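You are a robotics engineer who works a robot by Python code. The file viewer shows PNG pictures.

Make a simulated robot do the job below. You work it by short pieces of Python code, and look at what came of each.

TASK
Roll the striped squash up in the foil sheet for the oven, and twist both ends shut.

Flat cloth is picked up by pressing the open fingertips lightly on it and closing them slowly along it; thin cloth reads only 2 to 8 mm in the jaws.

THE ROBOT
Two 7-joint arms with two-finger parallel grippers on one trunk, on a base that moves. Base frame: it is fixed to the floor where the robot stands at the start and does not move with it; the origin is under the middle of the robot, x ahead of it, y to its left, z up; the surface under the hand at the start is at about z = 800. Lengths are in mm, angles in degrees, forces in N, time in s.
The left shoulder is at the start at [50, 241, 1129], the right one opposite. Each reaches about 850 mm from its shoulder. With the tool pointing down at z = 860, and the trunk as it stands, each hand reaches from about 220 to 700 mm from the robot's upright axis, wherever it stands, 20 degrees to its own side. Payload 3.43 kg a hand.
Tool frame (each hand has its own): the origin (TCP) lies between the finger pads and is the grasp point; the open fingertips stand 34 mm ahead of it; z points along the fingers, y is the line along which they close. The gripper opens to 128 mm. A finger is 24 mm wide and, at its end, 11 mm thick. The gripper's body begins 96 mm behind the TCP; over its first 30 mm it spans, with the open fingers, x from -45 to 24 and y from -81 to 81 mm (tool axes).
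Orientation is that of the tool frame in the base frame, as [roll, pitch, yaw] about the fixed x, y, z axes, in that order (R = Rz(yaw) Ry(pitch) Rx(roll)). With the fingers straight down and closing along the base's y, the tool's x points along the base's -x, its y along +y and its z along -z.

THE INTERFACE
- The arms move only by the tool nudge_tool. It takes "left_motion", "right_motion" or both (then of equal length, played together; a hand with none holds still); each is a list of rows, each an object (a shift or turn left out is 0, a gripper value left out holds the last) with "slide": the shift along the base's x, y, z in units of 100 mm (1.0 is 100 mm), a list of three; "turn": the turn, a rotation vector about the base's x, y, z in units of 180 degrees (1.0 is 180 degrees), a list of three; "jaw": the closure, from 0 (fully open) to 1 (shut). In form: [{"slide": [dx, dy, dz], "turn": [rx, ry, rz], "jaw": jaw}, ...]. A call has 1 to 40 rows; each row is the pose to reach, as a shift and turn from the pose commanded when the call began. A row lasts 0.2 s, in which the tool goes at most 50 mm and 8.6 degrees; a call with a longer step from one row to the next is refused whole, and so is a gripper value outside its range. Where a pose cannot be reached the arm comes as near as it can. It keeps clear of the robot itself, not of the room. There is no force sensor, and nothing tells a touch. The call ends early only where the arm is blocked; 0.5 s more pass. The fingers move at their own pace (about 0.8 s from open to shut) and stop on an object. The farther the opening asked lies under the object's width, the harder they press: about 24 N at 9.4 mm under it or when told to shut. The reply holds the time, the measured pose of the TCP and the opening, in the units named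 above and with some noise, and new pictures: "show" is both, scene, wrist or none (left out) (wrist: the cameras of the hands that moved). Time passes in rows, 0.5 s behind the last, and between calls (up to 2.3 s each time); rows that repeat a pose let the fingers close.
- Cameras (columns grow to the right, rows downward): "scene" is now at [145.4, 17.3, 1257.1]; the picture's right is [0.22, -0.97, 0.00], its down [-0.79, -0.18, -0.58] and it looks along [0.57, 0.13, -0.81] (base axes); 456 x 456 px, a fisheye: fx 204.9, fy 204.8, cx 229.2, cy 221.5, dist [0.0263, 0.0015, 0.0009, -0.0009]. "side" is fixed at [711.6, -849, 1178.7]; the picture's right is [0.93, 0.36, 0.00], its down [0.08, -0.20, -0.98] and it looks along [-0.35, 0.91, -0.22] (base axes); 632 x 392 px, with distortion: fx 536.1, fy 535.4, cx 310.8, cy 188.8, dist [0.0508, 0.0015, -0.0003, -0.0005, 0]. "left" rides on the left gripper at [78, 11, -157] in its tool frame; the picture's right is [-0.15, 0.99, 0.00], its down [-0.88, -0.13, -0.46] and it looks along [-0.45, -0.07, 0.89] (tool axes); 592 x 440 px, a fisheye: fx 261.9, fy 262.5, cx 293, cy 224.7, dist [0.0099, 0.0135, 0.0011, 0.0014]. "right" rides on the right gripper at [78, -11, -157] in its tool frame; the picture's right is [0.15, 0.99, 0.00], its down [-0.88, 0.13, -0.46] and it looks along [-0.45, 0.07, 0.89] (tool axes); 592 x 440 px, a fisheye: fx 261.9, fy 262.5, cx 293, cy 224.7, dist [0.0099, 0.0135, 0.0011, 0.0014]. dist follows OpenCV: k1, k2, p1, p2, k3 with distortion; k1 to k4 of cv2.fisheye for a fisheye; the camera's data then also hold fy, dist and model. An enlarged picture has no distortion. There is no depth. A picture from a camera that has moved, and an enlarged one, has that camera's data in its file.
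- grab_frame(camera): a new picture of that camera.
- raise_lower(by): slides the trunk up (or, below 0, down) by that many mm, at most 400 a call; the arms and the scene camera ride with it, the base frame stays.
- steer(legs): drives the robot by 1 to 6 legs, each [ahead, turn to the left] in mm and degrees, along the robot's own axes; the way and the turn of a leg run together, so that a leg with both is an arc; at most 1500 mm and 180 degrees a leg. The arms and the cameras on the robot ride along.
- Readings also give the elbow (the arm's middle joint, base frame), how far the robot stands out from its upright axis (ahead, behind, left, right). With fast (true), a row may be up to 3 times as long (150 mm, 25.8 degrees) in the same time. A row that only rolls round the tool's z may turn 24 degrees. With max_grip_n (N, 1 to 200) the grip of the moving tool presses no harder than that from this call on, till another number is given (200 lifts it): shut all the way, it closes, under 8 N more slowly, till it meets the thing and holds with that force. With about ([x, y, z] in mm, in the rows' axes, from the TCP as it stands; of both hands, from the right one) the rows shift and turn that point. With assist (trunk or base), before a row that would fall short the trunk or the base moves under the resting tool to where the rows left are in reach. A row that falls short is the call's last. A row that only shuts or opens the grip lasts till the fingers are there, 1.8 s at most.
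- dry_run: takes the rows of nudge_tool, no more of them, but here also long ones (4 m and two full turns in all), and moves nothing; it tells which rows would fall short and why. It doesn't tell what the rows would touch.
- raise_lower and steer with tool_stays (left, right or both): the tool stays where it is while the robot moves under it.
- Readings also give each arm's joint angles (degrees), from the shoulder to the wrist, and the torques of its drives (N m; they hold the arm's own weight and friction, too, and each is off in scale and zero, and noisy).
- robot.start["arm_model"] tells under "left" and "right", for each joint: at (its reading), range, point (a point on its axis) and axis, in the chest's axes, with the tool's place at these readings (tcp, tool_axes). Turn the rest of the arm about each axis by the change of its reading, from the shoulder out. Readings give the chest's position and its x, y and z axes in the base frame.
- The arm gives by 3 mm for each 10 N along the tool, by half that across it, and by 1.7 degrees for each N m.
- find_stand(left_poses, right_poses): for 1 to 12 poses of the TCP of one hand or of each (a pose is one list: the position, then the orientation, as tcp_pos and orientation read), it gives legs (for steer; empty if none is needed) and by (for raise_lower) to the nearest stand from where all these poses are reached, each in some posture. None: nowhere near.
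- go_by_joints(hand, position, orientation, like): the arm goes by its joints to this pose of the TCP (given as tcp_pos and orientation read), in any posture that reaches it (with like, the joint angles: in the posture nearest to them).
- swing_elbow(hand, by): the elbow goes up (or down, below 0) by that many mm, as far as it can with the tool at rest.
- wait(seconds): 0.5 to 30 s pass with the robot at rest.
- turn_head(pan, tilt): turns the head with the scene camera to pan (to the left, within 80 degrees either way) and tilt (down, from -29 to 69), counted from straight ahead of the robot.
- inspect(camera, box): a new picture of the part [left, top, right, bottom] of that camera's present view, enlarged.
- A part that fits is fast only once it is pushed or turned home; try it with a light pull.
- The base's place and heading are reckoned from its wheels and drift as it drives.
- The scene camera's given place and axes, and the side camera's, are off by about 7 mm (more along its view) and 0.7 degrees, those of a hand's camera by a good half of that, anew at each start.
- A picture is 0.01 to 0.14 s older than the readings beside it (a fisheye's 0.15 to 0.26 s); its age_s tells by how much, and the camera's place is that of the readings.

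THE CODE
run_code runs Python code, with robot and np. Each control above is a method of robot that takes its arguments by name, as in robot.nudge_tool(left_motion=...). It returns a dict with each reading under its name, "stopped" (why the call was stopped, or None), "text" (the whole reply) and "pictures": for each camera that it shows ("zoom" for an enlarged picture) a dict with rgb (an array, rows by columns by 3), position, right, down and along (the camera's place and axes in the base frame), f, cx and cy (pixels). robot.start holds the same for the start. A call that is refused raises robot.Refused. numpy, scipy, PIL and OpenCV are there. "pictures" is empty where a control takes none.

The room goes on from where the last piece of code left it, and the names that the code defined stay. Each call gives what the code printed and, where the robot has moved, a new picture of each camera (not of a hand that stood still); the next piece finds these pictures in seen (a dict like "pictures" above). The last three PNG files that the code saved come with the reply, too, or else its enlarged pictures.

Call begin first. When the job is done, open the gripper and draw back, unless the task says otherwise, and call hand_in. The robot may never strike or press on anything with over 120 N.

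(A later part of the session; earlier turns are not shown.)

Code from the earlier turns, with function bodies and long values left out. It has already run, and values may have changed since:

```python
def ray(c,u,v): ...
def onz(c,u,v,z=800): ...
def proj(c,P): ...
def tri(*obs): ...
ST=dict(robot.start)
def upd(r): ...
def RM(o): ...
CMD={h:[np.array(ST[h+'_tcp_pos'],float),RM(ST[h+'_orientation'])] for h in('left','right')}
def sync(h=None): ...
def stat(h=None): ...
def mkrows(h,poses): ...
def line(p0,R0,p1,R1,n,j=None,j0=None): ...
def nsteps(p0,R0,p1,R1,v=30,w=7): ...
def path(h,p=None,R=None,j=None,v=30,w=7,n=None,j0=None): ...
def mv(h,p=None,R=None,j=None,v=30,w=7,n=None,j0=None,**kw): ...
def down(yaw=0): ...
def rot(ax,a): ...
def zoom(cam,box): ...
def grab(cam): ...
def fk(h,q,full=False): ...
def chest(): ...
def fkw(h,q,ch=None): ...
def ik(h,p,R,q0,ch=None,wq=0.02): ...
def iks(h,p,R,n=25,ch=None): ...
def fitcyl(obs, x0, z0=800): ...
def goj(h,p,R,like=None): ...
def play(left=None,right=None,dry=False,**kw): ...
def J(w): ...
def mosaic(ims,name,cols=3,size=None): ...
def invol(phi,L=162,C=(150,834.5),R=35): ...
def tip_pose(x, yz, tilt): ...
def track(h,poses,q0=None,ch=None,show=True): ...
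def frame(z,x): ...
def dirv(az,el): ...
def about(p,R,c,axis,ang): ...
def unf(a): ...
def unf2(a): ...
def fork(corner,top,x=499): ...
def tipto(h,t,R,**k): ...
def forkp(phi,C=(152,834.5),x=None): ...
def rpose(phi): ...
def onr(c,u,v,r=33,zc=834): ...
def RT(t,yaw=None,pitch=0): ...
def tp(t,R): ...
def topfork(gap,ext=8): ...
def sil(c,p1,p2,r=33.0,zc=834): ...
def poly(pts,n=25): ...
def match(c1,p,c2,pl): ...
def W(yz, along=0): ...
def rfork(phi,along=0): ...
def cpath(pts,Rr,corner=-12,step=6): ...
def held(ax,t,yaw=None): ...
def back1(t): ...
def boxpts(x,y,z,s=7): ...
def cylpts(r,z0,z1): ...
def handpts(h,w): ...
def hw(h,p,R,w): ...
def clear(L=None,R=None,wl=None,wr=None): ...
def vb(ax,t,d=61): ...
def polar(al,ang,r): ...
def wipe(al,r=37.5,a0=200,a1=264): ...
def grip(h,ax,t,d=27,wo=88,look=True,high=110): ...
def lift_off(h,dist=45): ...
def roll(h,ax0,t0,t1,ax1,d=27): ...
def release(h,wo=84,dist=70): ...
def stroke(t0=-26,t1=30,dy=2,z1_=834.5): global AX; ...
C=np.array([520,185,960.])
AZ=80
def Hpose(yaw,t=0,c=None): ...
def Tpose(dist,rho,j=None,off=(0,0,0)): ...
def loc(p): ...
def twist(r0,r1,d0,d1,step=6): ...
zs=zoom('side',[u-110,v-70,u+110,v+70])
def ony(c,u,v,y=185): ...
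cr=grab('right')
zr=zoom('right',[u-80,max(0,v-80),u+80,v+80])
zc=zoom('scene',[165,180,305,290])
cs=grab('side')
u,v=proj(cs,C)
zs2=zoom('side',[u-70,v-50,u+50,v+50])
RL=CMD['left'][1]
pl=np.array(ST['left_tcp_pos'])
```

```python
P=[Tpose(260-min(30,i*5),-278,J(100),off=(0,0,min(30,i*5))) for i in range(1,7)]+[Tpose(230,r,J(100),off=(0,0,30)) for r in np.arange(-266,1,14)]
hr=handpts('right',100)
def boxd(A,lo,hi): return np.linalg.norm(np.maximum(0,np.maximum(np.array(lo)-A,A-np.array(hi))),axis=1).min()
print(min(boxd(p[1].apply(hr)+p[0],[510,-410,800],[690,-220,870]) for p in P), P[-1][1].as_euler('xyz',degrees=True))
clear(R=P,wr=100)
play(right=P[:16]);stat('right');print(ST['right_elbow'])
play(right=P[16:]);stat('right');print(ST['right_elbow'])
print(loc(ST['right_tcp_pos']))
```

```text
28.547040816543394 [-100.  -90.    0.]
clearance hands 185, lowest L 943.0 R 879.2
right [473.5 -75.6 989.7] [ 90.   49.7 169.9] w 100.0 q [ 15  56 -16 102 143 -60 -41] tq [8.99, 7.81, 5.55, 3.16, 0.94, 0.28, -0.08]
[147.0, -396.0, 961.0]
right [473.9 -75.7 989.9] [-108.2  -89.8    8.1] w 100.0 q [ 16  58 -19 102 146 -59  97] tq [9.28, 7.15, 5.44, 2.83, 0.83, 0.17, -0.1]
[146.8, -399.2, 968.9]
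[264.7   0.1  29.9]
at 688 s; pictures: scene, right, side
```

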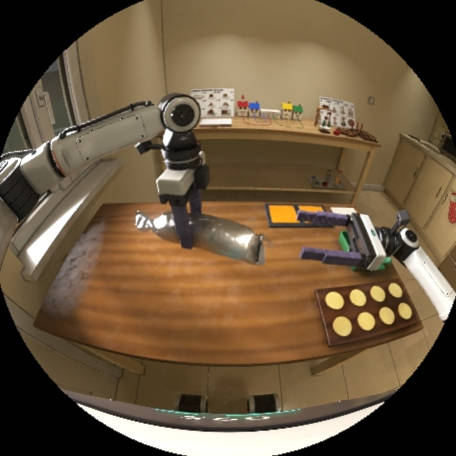

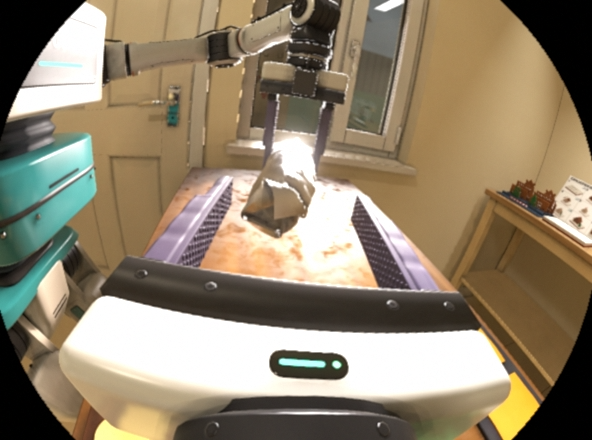

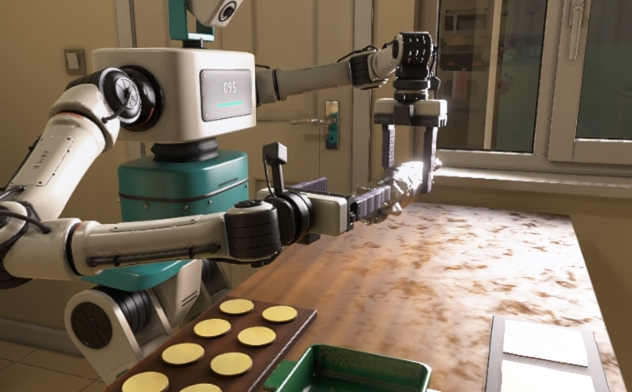

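```python
sdir=np.cross([0,0,1],dirv(AZ,0))
def offs(s,z): return s*sdir+np.array([0,0,z])
p,R,_=Tpose(230,0,off=offs(8,-12));mv('right',p,R,j=0,v=15)
P=[Tpose(d,0,0,off=offs(8,-12)) for d in np.linspace(218,116,10)]
clear(R=P,wr=128)
play(right=P);stat();print(ST['right_elbow'],loc(ST['right_tcp_pos']))
def views():
    cs=grab('side');u,v=proj(cs,C)
    return [zoom('scene',[165,180,305,290])['rgb'],zoom('right',[200,100,400,300])['rgb'],zoom('side',[u-70,v-50,u+50,v+50])['rgb']]
mosaic(views(),'a.png',cols=3)
```

```text
right [467.2 -73.1 949.3] [-89.5 -89.8 -10.3] w 127.8 q [ 12  56 -19 100 145 -60  92] tq [8.69, 7.47, 5.33, 3.56, 0.81, -0.04, -0.02]
clearance hands 104, lowest L 943.0 R 893.0
left [519.8 184.3 976.8] [-179.8   -0.1   80.3] w 67.1 q [ 99  22 -87  84  98 -97 -37] tq [16.92, 1.38, 6.7, 0.09, -0.07, -0.14, 0.04]
right [485.7  38.8 947.9] [-109.3  -89.8    9.3] w 127.8 q [ 23  44 -33 104 132 -47 101] tq [10.4, 3.51, 4.72, 4.55, 0.65, 0.31, -0.01]
[188.3, -347.4, 922.1] [149.9   8.4 -12.1]
at 691 s; pictures: scene, right, side, a.png
```

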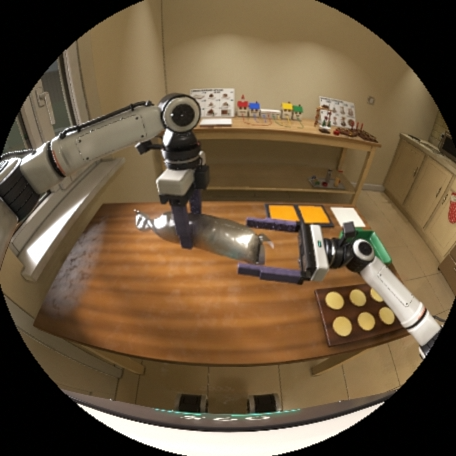

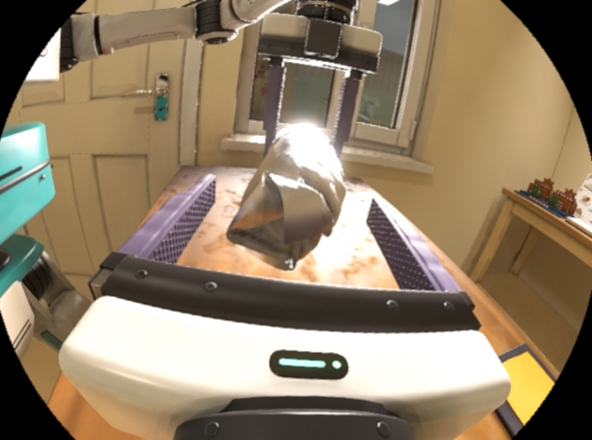

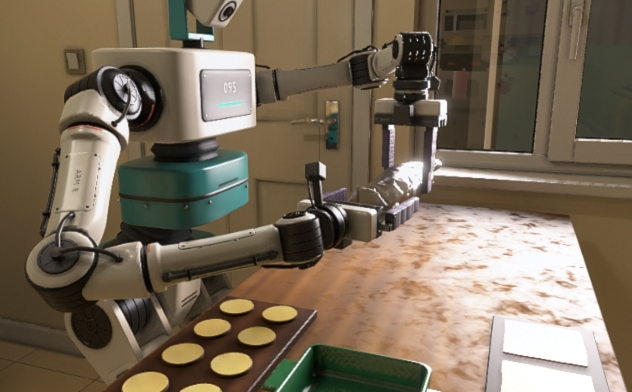

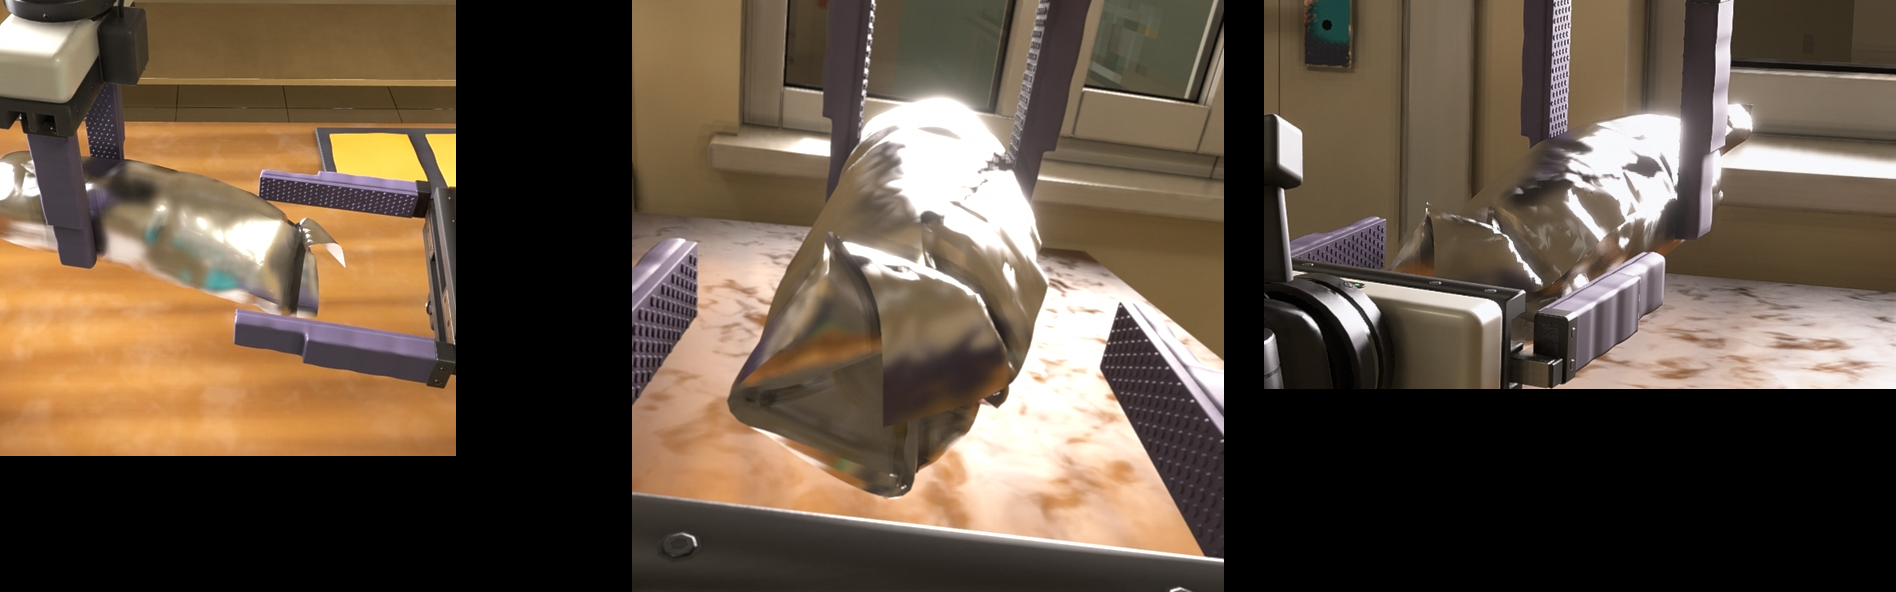

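```python
P=[Tpose(116,0,J(w),off=offs(8,-12)) for w in (115,100,88,78)]
n=14
for i in range(1,n+1):
    f=i/n;P.append(Tpose(116-6*f,0,J(78-(78-12)*f),off=offs(8-5*f,-12+3*f)))
P+=[P[-1]]*2
play(right=P);stat();print(ST['right_elbow'],loc(ST['right_tcp_pos']),loc(ST['left_tcp_pos']))
mosaic(views(),'a.png',cols=3)
```

```text
left [519.8 184.4 976.7] [-179.8   -0.1   80.3] w 67.1 q [ 99  22 -87  84  98 -97 -37] tq [17.11, 0.96, 6.74, -0.01, -0.08, -0.21, 0.03]
right [490.9  42.6 951.1] [-122.9  -89.8   23. ] w 12.0 q [ 24  43 -34 103 131 -47 102] tq [10.14, 3.66, 4.9, 4.41, 0.71, 0.29, -0.09]
[192.6, -343.3, 919.8] [145.3   3.9  -8.9] [ 0.6  0.1 16.7]
at 708 s; pictures: scene, right, side, a.png
```

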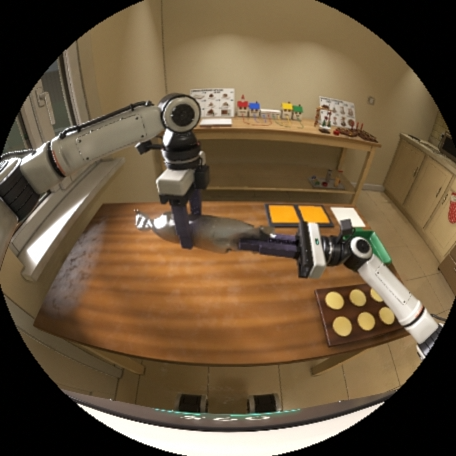

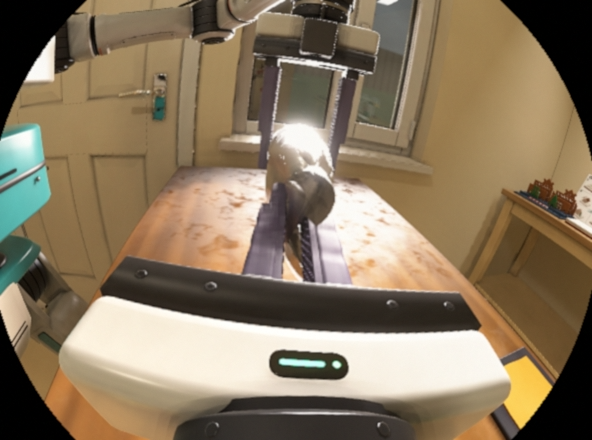

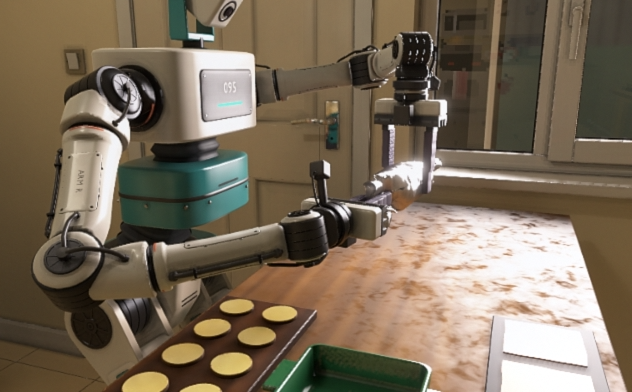

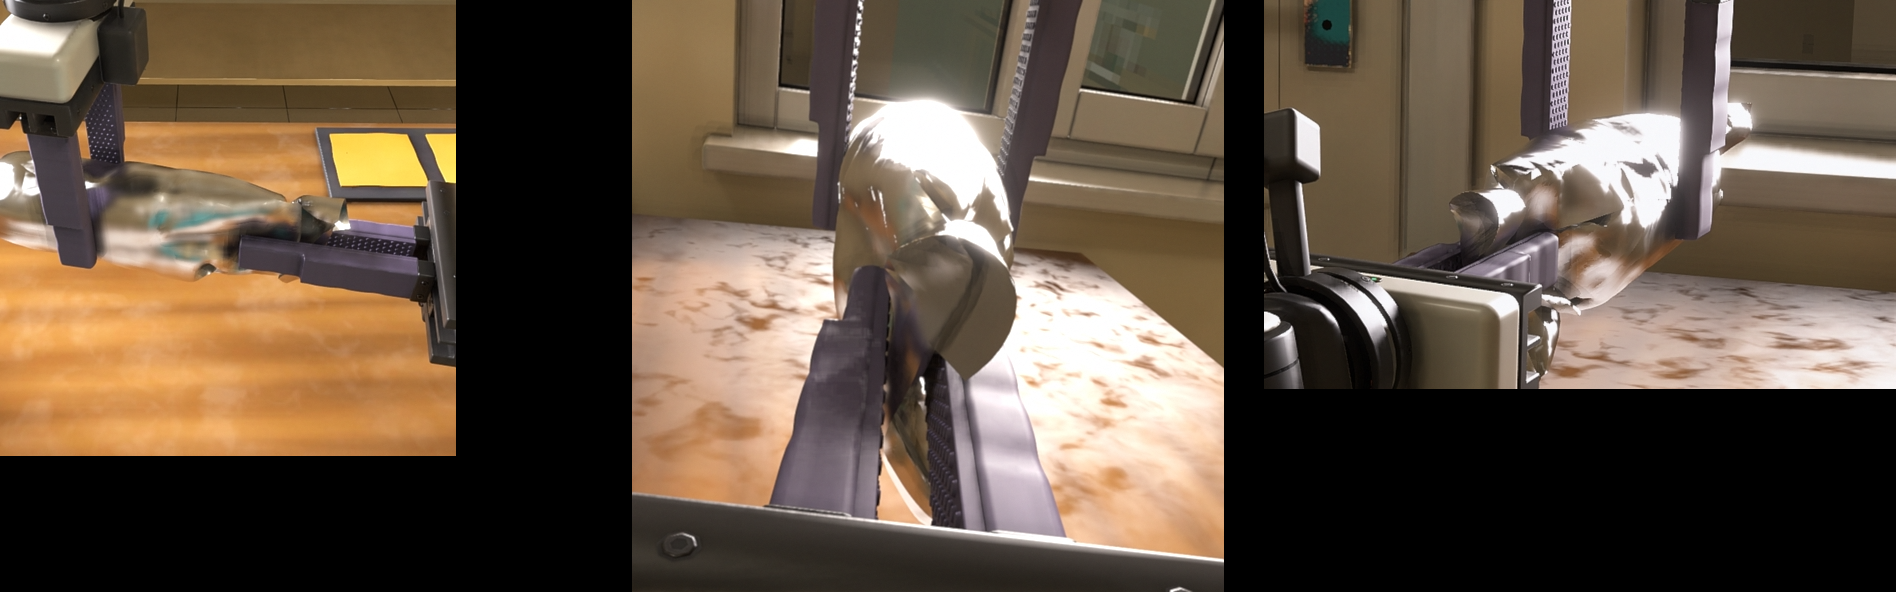

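```python
P=[Tpose(110+i,0,J(w),off=offs(3,-9)) for i,w in enumerate((20,32,48,66,86,106,128))]
P+=[Tpose(d,0,0,off=offs(3,-9)) for d in np.linspace(125,215,7)]
play(right=P)
v1=views();c1=zoom('right',[200,100,400,300]);c1s=zoom('scene',[165,180,305,290])
P=[Tpose(215,r,0,off=offs(3,-9)) for r in np.arange(-10,-91,-10)]
clear(R=P,wr=128)
play(right=P);stat();print(ST['right_elbow'],loc(ST['right_tcp_pos']),loc(ST['left_tcp_pos']))
c2=zoom('right',[200,80,400,280])
cs=grab('side');u,v=proj(cs,C);c2s=zoom('side',[u-70,v-50,u+50,v+50])
mosaic([c1s['rgb'],c1['rgb'],c2['rgb'],c2s['rgb']],'a.png',cols=2)
```

```text
clearance hands 175, lowest L 943.0 R 864.1
left [519.8 184.5 976.7] [-179.8   -0.1   80.3] w 67.1 q [ 99  22 -88  84  98 -97 -37] tq [17.12, 1.12, 6.72, 0.16, -0.07, -0.16, 0.03]
right [473.8 -58.9 952. ] [ 90.    0.1 170. ] w 127.4 q [  9  39  -5 100 126 -70  15] tq [8.98, 5.24, 4.14, 4.3, 0.93, 0.24, -0.02]
[139.0, -336.7, 893.3] [248.2   3.1  -8. ] [ 0.5  0.1 16.7]
at 714 s; pictures: scene, right, side, a.png
```

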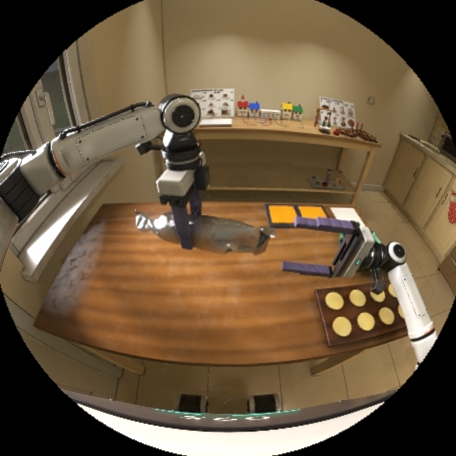

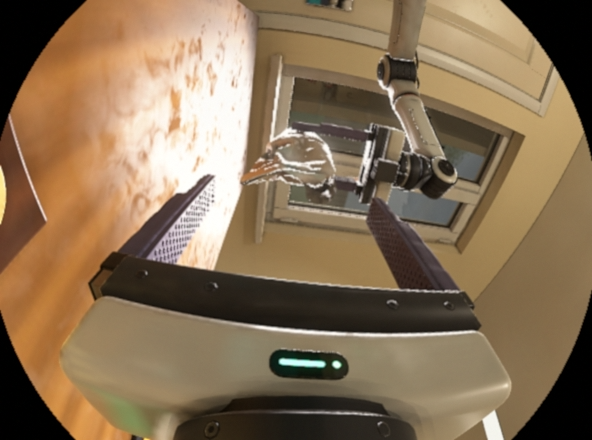

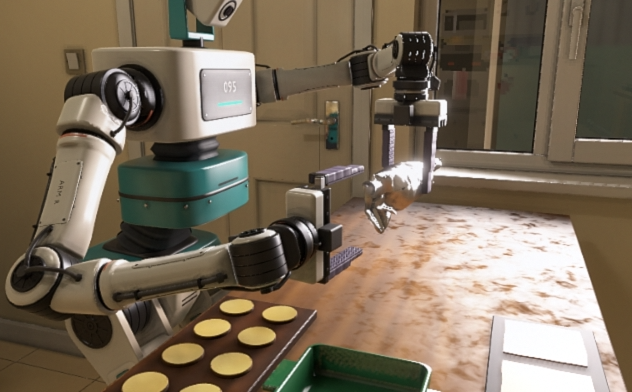

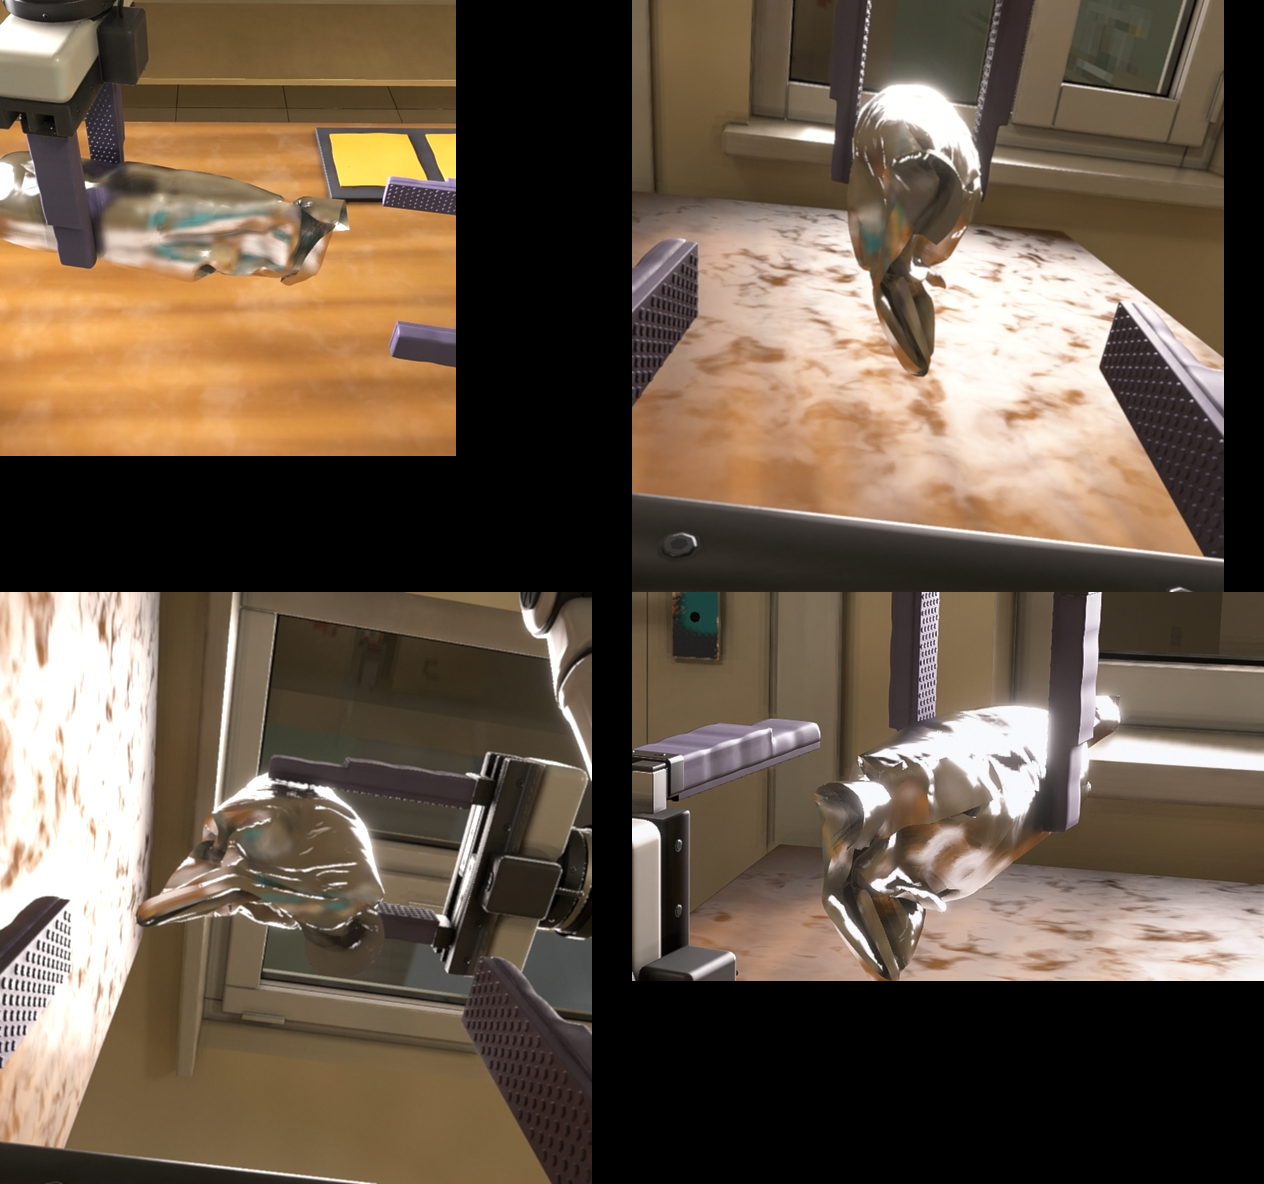

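```python
for n,obs in dict(bot=((c1,922-632,375),(c2,138,918-592),(c2s,890-632,979-592)),bot2=((c1,922-632,375),(c2,138,918-592)),top=((c1s,300,198),(c1,897-632,158),(c2,381,895-592)),top2=((c1,897-632,158),(c2,381,895-592)),top3=((c1,940-632,152),(c2,384,940-592)),corner=((c1,945-632,287),(c2s,945-632,910-592))).items():
    p,e=tri(*obs);print(n,np.round(loc(p)),e)
```

```text
bot [144. -11. -63.] [0.8, 0.4, 0.9]
bot2 [144. -11. -63.] [0.4, 0.4]
top [143.   8.  35.] [13.8, 10.5, 5.4]
top2 [158.  15.  29.] [3.1, 3.1]
top3 [163.  -0.  34.] [2.2, 2.2]
corner [101. -19. -38.] [0.4, 0.4]
at 714 s; pictures: none, as the robot has not moved
```

```python
o=offs(-2,-14)
P=[Tpose(215,-95,0,off=offs(0,-12)),Tpose(215,-100,0,off=o)]+[Tpose(d,-100,0,off=o) for d in np.linspace(203,113,9)]
clear(R=P,wr=128)
play(right=P)
v1=views()
P=[];n=16
for i in range(1,n+1):
    f=i/n;P.append(Tpose(113-5*f,-100,J(112-(112-14)*f),off=offs(-2+2*f,-14+9*f)))
P+=[P[-1]]*2
play(right=P);stat();print(ST['right_elbow'],loc(ST['right_tcp_pos']),loc(ST['left_tcp_pos']))
mosaic(v1+views(),'a.png',cols=3)
```

```text
clearance hands 84, lowest L 943.0 R 859.7
left [519.8 184.5 976.7] [-179.8   -0.1   80.3] w 67.1 q [ 99  22 -88  84  98 -97 -37] tq [17.19, 1.27, 6.61, 0.2, -0.08, -0.14, 0.05]
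right [495.1  44.3 955.8] [ 90.    9.9 170.1] w 14.3 q [ 17  28 -16 102 112 -61  13] tq [10.08, 2.96, 3.43, 5.65, 0.82, 0.45, -0.08]
[182.5, -282.4, 869.6] [142.9   0.1  -4.2] [ 0.5  0.1 16.7]
at 743 s; pictures: scene, right, side, a.png
```

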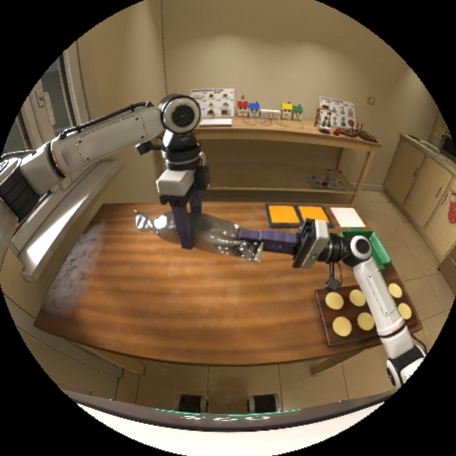

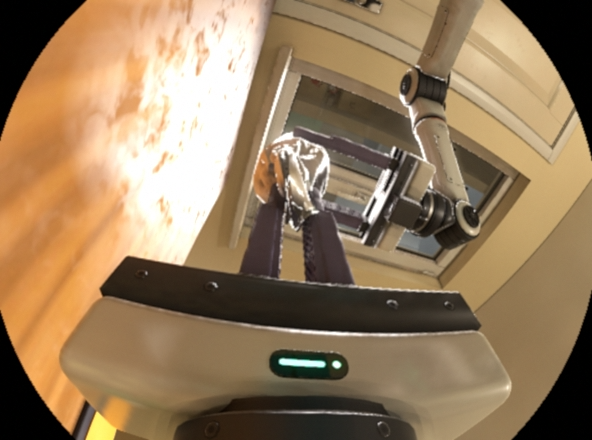

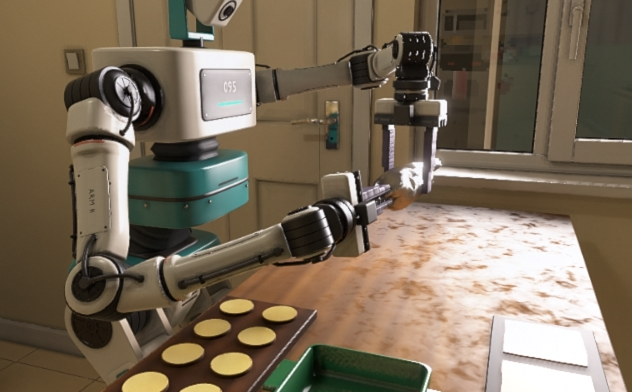

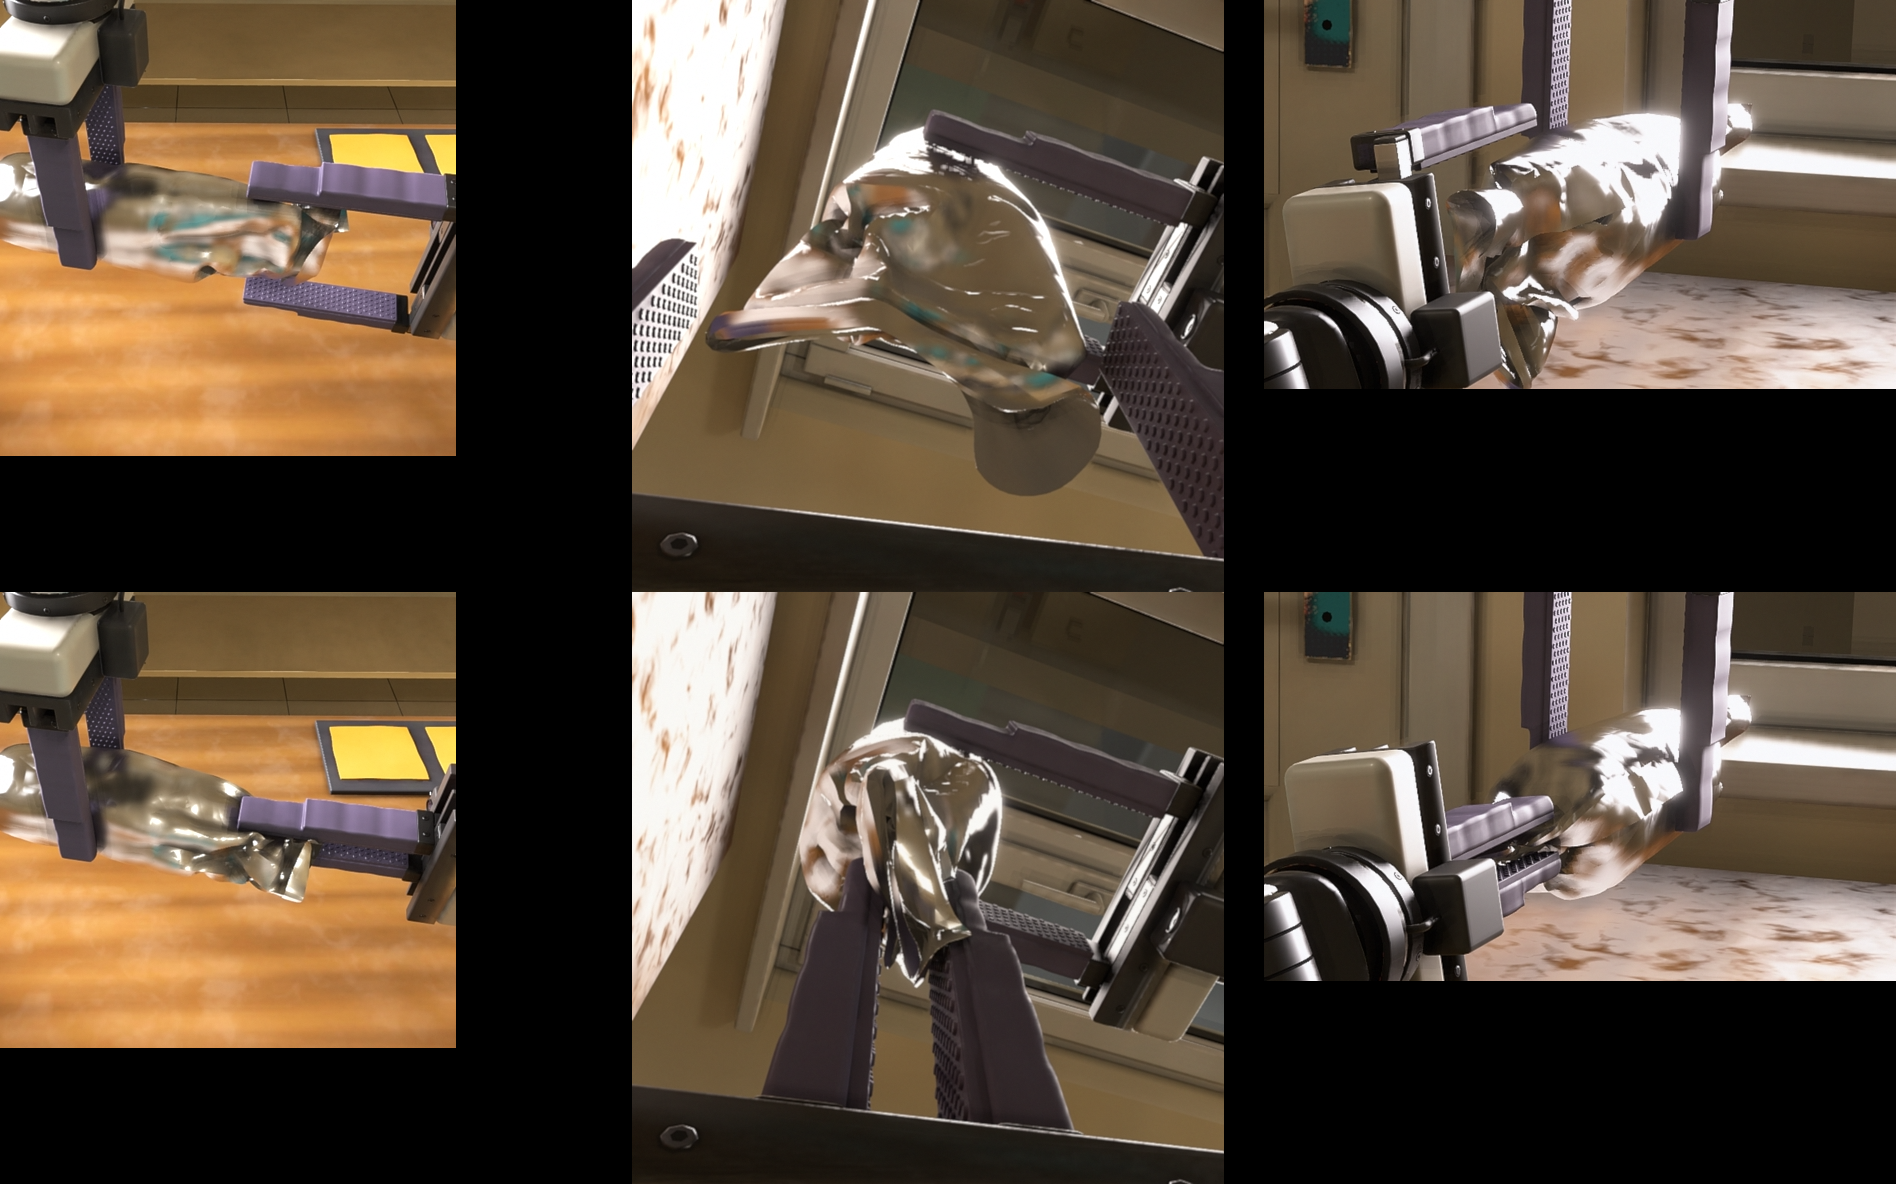

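```python
o=offs(0,-5)
P=[Tpose(108+i,-100,J(w),off=o) for i,w in enumerate((22,34,50,70,95))]
P+=[Tpose(d,-100,J(95),off=o) for d in np.linspace(125,205,6)]
play(right=P)
upd(robot.swing_elbow(hand='right',by=50))
c1=zoom('right',[200,80,400,280]);c1s=zoom('scene',[165,180,305,290])
cs=grab('side');u,v=proj(cs,C);c2s=zoom('side',[u-70,v-50,u+50,v+50])
P=[Tpose(205,r,J(95),off=o) for r in np.arange(-90,1,10)]
play(right=P);stat();print(ST['right_elbow'],loc(ST['right_tcp_pos']),loc(ST['left_tcp_pos']))
c2=zoom('right',[200,100,400,300])
mosaic([c1s['rgb'],c1['rgb'],c2['rgb'],c2s['rgb']],'a.png',cols=2)
```

```text
left [519.8 184.5 976.8] [-179.8   -0.1   80.3] w 67.1 q [ 99  22 -87  84  98 -97 -37] tq [17.14, 0.79, 6.6, 0.21, -0.1, -0.14, 0.05]
right [480.  -49.3 954.5] [-85.6 -89.9 -14.1] w 94.5 q [ 18  55 -27 100 146 -56  92] tq [8.9, 5.56, 5.17, 3.42, 0.71, -0.03, -0.05]
[157.8, -385.2, 957.1] [237.7  -1.3  -5.5] [ 0.5  0.1 16.8]
at 749 s; pictures: scene, right, side, a.png
```

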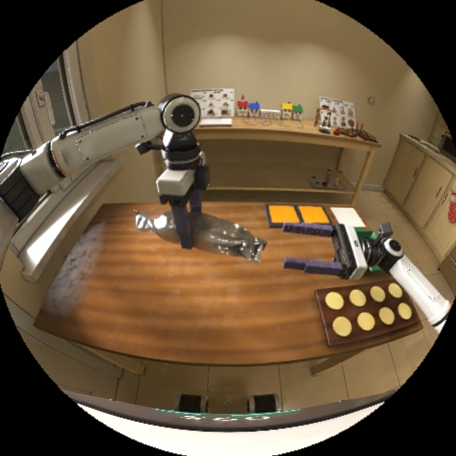

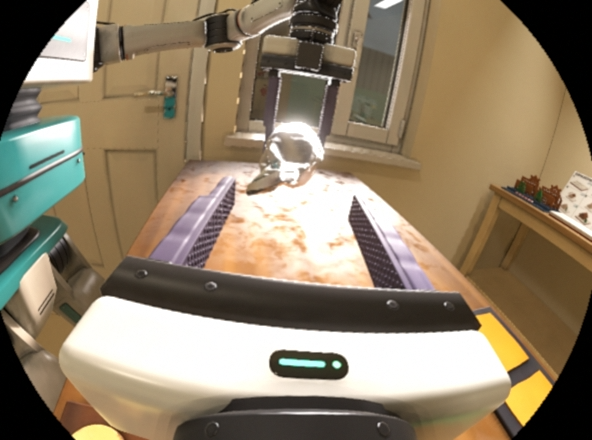

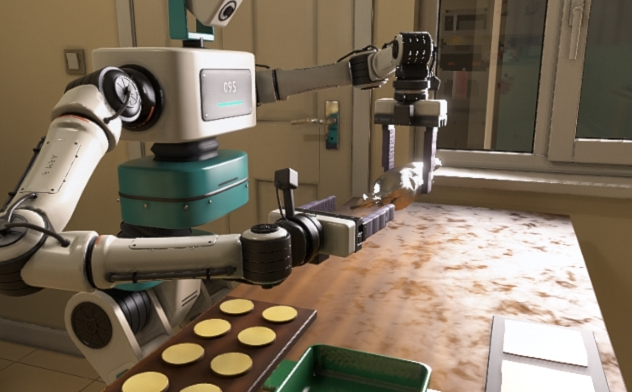

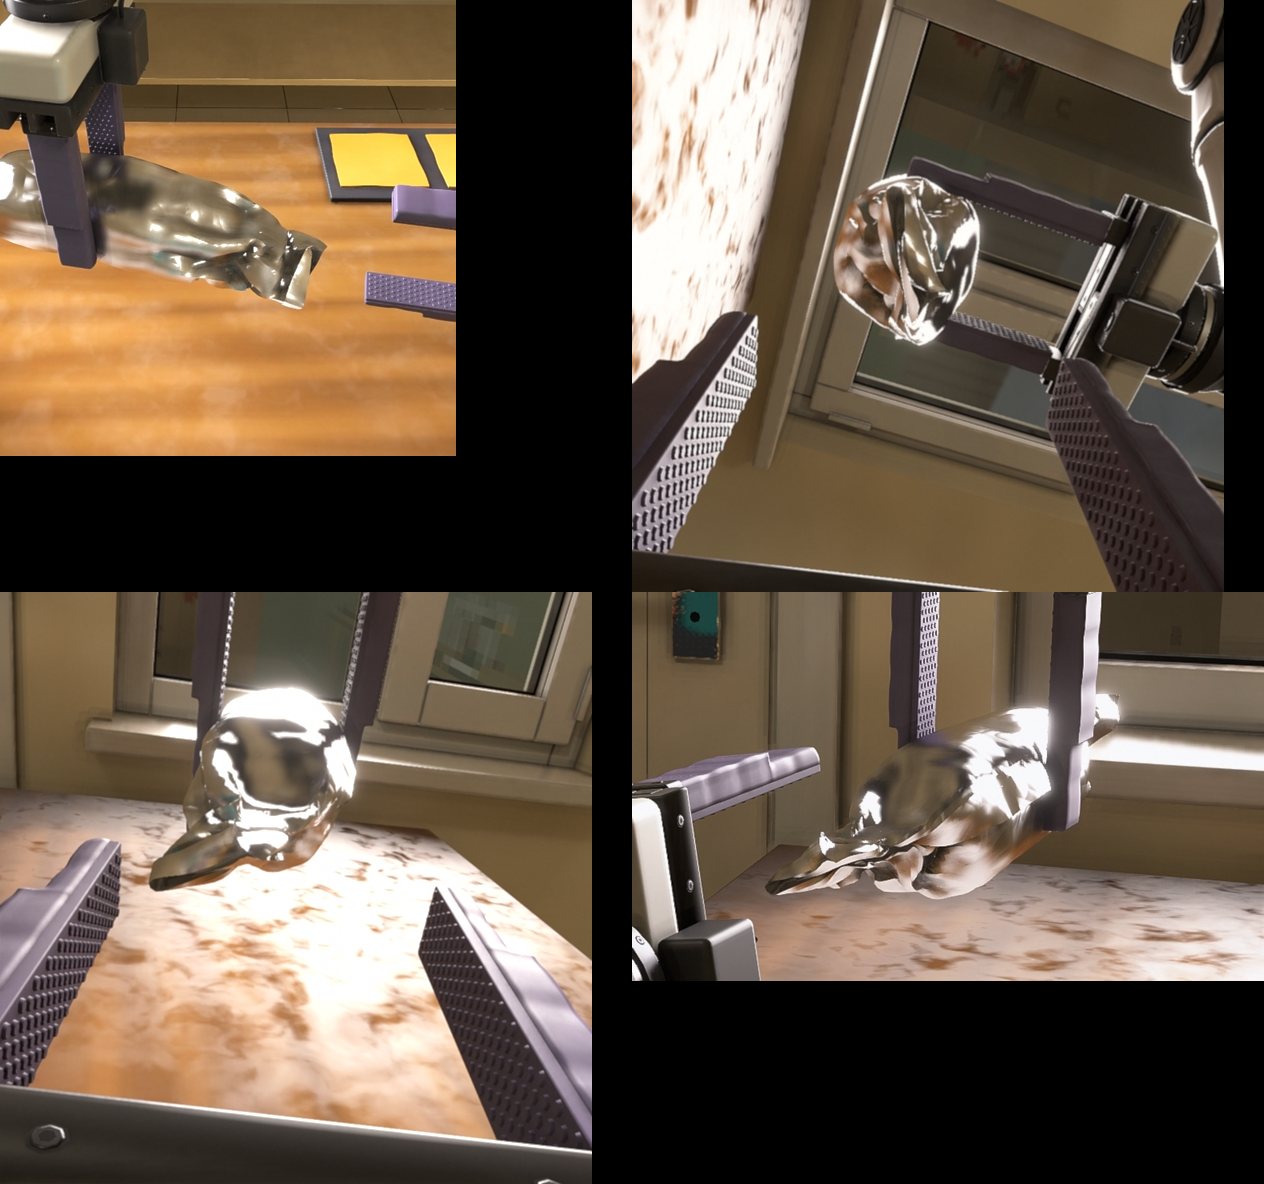

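```python
for n,obs in dict(nearcorner=((c1s,301,308),(c2,151,886-592),(c2s,766-632,890-592)),nc2=((c2,151,886-592),(c2s,766-632,890-592)),farc=((c1s,326,246),(c1,922-632,346)),farc2=((c1s,326,246),(c2s,870-632,862-592)),pk=((c1s,290,231),(c2s,822-632,833-592))).items():
    p,e=tri(*obs);print(n,np.round(loc(p)),e)
for s in(1,-1):
    t=np.array(ST['right_tcp_pos'])+CMD['right'][1].apply([12,s*47.3,34]);print(loc(t),proj(c2,t))
```

```text
nearcorner [156.  42. -21.] [6.0, 0.9, 5.1]
nc2 [162.  42. -21.] [1.9, 1.9]
farc [165.  -3.   2.] [0.7, 0.7]
farc2 [166.  -9.  -3.] [0.3, 0.3]
pk [145.  13.  12.] [13.0, 13.0]
[203.7 -48.6   6.5] [434.5 302.6]
[203.7  46.    6.5] [119.4 258.9]
at 749 s; pictures: none, as the robot has not moved
```

```python
o=offs(12,-11)
P=[Tpose(205,-9,J(100),off=offs(6,-8)),Tpose(203,-18,J(100),off=o)]+[Tpose(d,-18,J(100),off=o) for d in np.linspace(192,114,8)]
play(right=P)
v1=views()
P=[];n=14
for i in range(1,n+1):
    f=i/n;P.append(Tpose(114-3*f,-18,J(85-(85-15)*f),off=offs(12-12*f,-11+6*f)))
P+=[P[-1]]*2
play(right=P);stat();print(ST['right_elbow'],loc(ST['right_tcp_pos']),loc(ST['left_tcp_pos']))
mosaic(v1+views(),'a.png',cols=3)
```

```text
Traceback (most recent call last):
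  File "code137", line 3, in <module>
    play(right=P)
    ~~~~^^^^^^^^^
  File "code5", line 34, in play
    r=upd(robot.nudge_tool(**{k+'_motion':mkrows(k,v[i:i+m]) for k,v in P.items()},**kw))
          ~~~~~~~~~~~~~~~~^^^^^^^^^^^^^^^^^^^^^^^^^^^^^^^^^^^^^^^^^^^^^^^^^^^^^^^^^^^^^^
Refused: row 1 steps farther than a row can; nothing moved
at 749 s; pictures: scene, side
```

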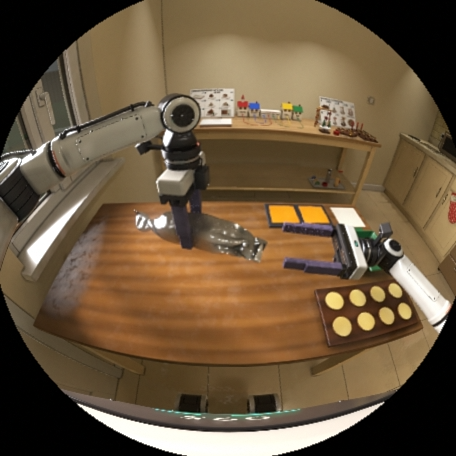

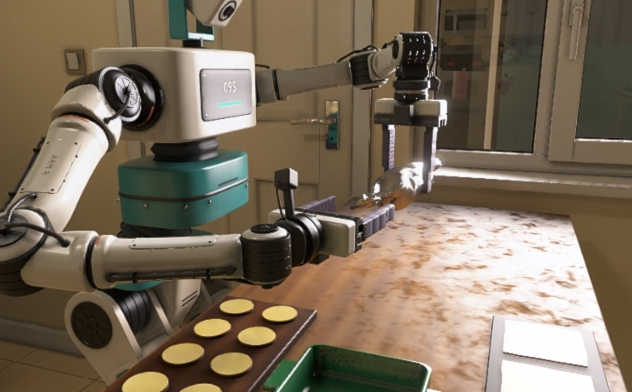

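```python
o=offs(12,-11)
P=[Tpose(205,-6,J(100),off=offs(4,-7)),Tpose(205,-12,J(100),off=offs(8,-9)),Tpose(203,-18,J(100),off=o)]+[Tpose(d,-18,J(100),off=o) for d in np.linspace(192,114,8)]
play(right=P)
v1=views()
P=[];n=14
for i in range(1,n+1):
    f=i/n;P.append(Tpose(114-3*f,-18,J(85-(85-15)*f),off=offs(12-12*f,-11+6*f)))
P+=[P[-1]]*2
play(right=P);stat();print(ST['right_elbow'],loc(ST['right_tcp_pos']),loc(ST['left_tcp_pos']))
mosaic(v1+views(),'a.png',cols=3)
```

```text
left [519.8 184.4 976.7] [-179.8   -0.1   80.3] w 67.1 q [ 99  22 -87  84  98 -97 -37] tq [17.02, 0.97, 6.64, 0.14, -0.06, -0.19, 0.02]
right [494.   42.2 954.5] [ 90.  -72.2 170.1] w 14.8 q [ 25  43 -33 102 131 -48  84] tq [9.81, 4.23, 5.17, 4.44, 0.67, 0.25, -0.12]
[195.0, -341.2, 922.1] [145.1   0.8  -5.5] [ 0.6  0.1 16.7]
at 767 s; pictures: scene, right, side, a.png
```

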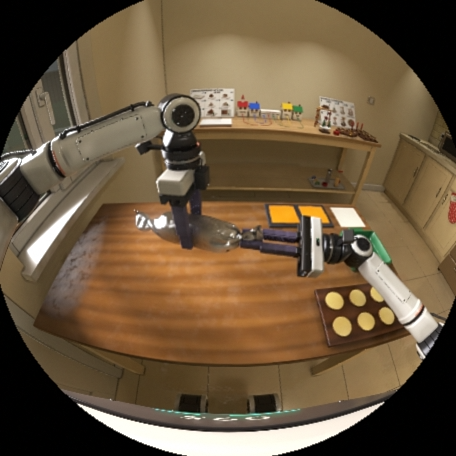

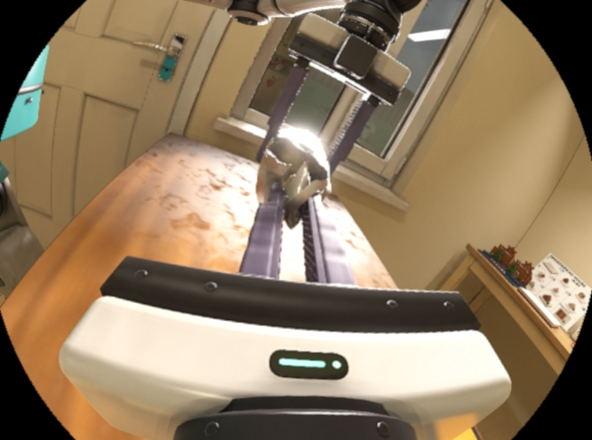

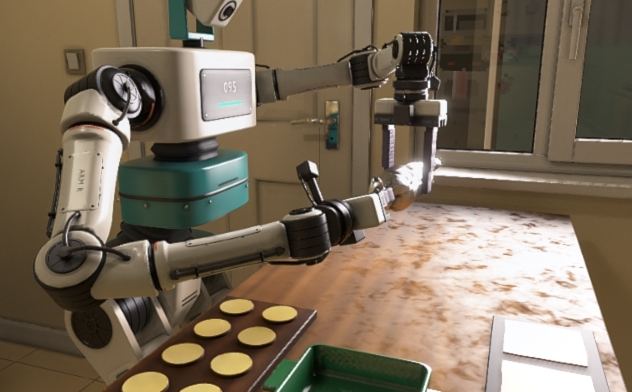

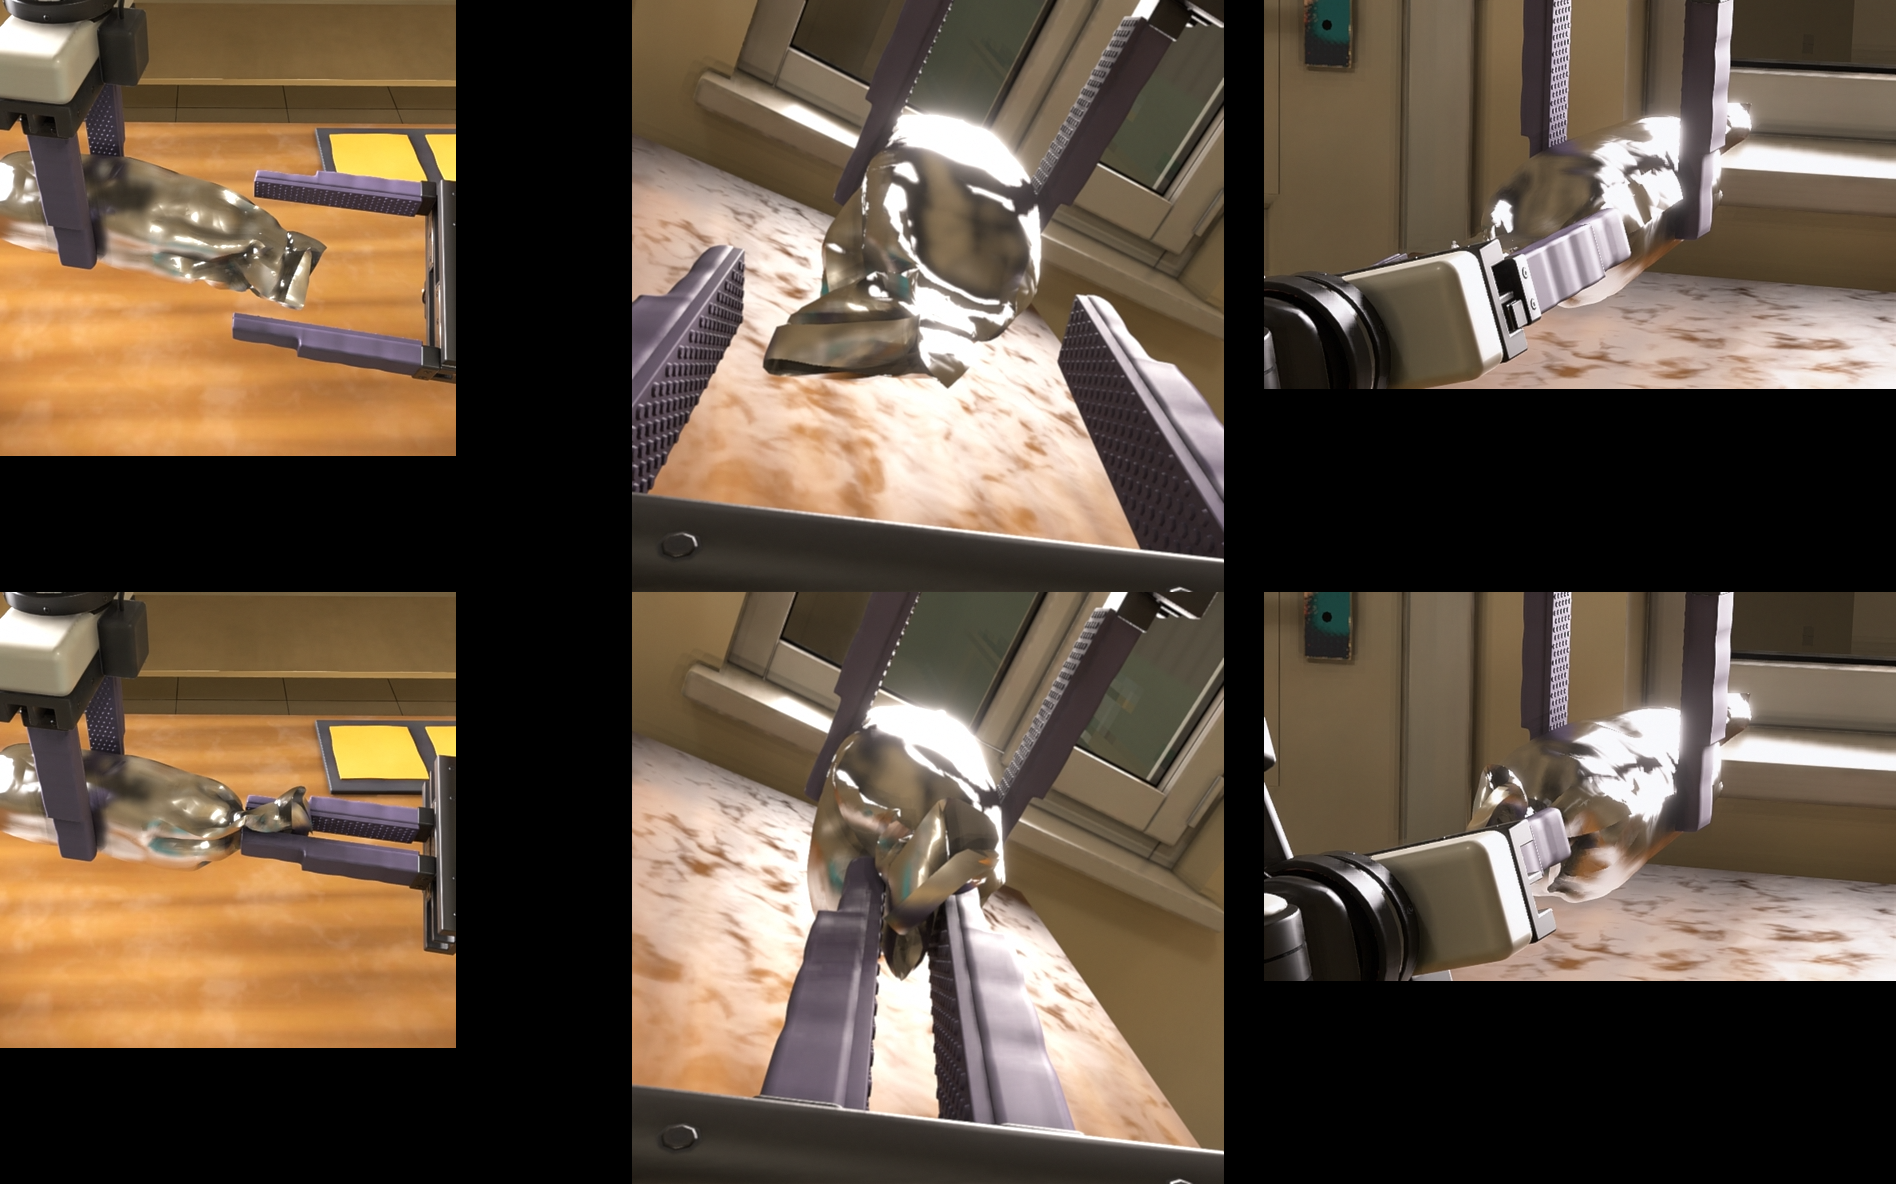

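```python
o=offs(0,-5)
P=[Tpose(111+i,-18,J(w),off=o) for i,w in enumerate((24,36,52,70,85))]
P+=[Tpose(d,-18,J(85),off=o) for d in np.linspace(128,200,6)]
play(right=P)
c2=zoom('right',[200,100,400,300])
P=[Tpose(200,r,J(85),off=o) for r in np.linspace(-30,-150,10)]
print(min(boxd(p[1].apply(hr)+p[0],[510,-410,800],[690,-220,870]) for p in [Tpose(200,r,off=o) for r in range(-280,0,10)]))
play(right=P);print(ST['right_elbow'])
if ST['right_elbow'][2]<900: upd(robot.swing_elbow(hand='right',by=40))
P=[Tpose(200,r,J(85),off=o) for r in np.linspace(-162,-274,10)]
play(right=P);stat();print(ST['right_elbow'],loc(ST['right_tcp_pos']),loc(ST['left_tcp_pos']))
c1=zoom('right',[200,80,400,280]);c1s=zoom('scene',[165,180,305,290])
cs=grab('side');u,v=proj(cs,C);c2s=zoom('side',[u-70,v-50,u+50,v+50])
mosaic([c1s['rgb'],c1['rgb'],c2['rgb'],c2s['rgb']],'a.png',cols=2)
```

```text
0.0
[149.0, -303.8, 866.9]
left [519.8 184.4 976.7] [-179.8   -0.1   80.3] w 67.1 q [ 99  22 -87  84  98 -97 -37] tq [16.92, 0.96, 6.65, 0.22, -0.07, -0.14, 0.06]
right [478.4 -46.2 955.6] [-90.   -4.3  -9.8] w 84.3 q [  11   27    4  101  113  -79 -162] tq [9.18, 4.45, 2.88, 5.03, 0.94, 0.33, -0.04]
[153.5, -279.1, 861.0] [234.9   0.8  -4.4] [ 0.6  0.1 16.7]
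at 775 s; pictures: scene, right, side, a.png
```

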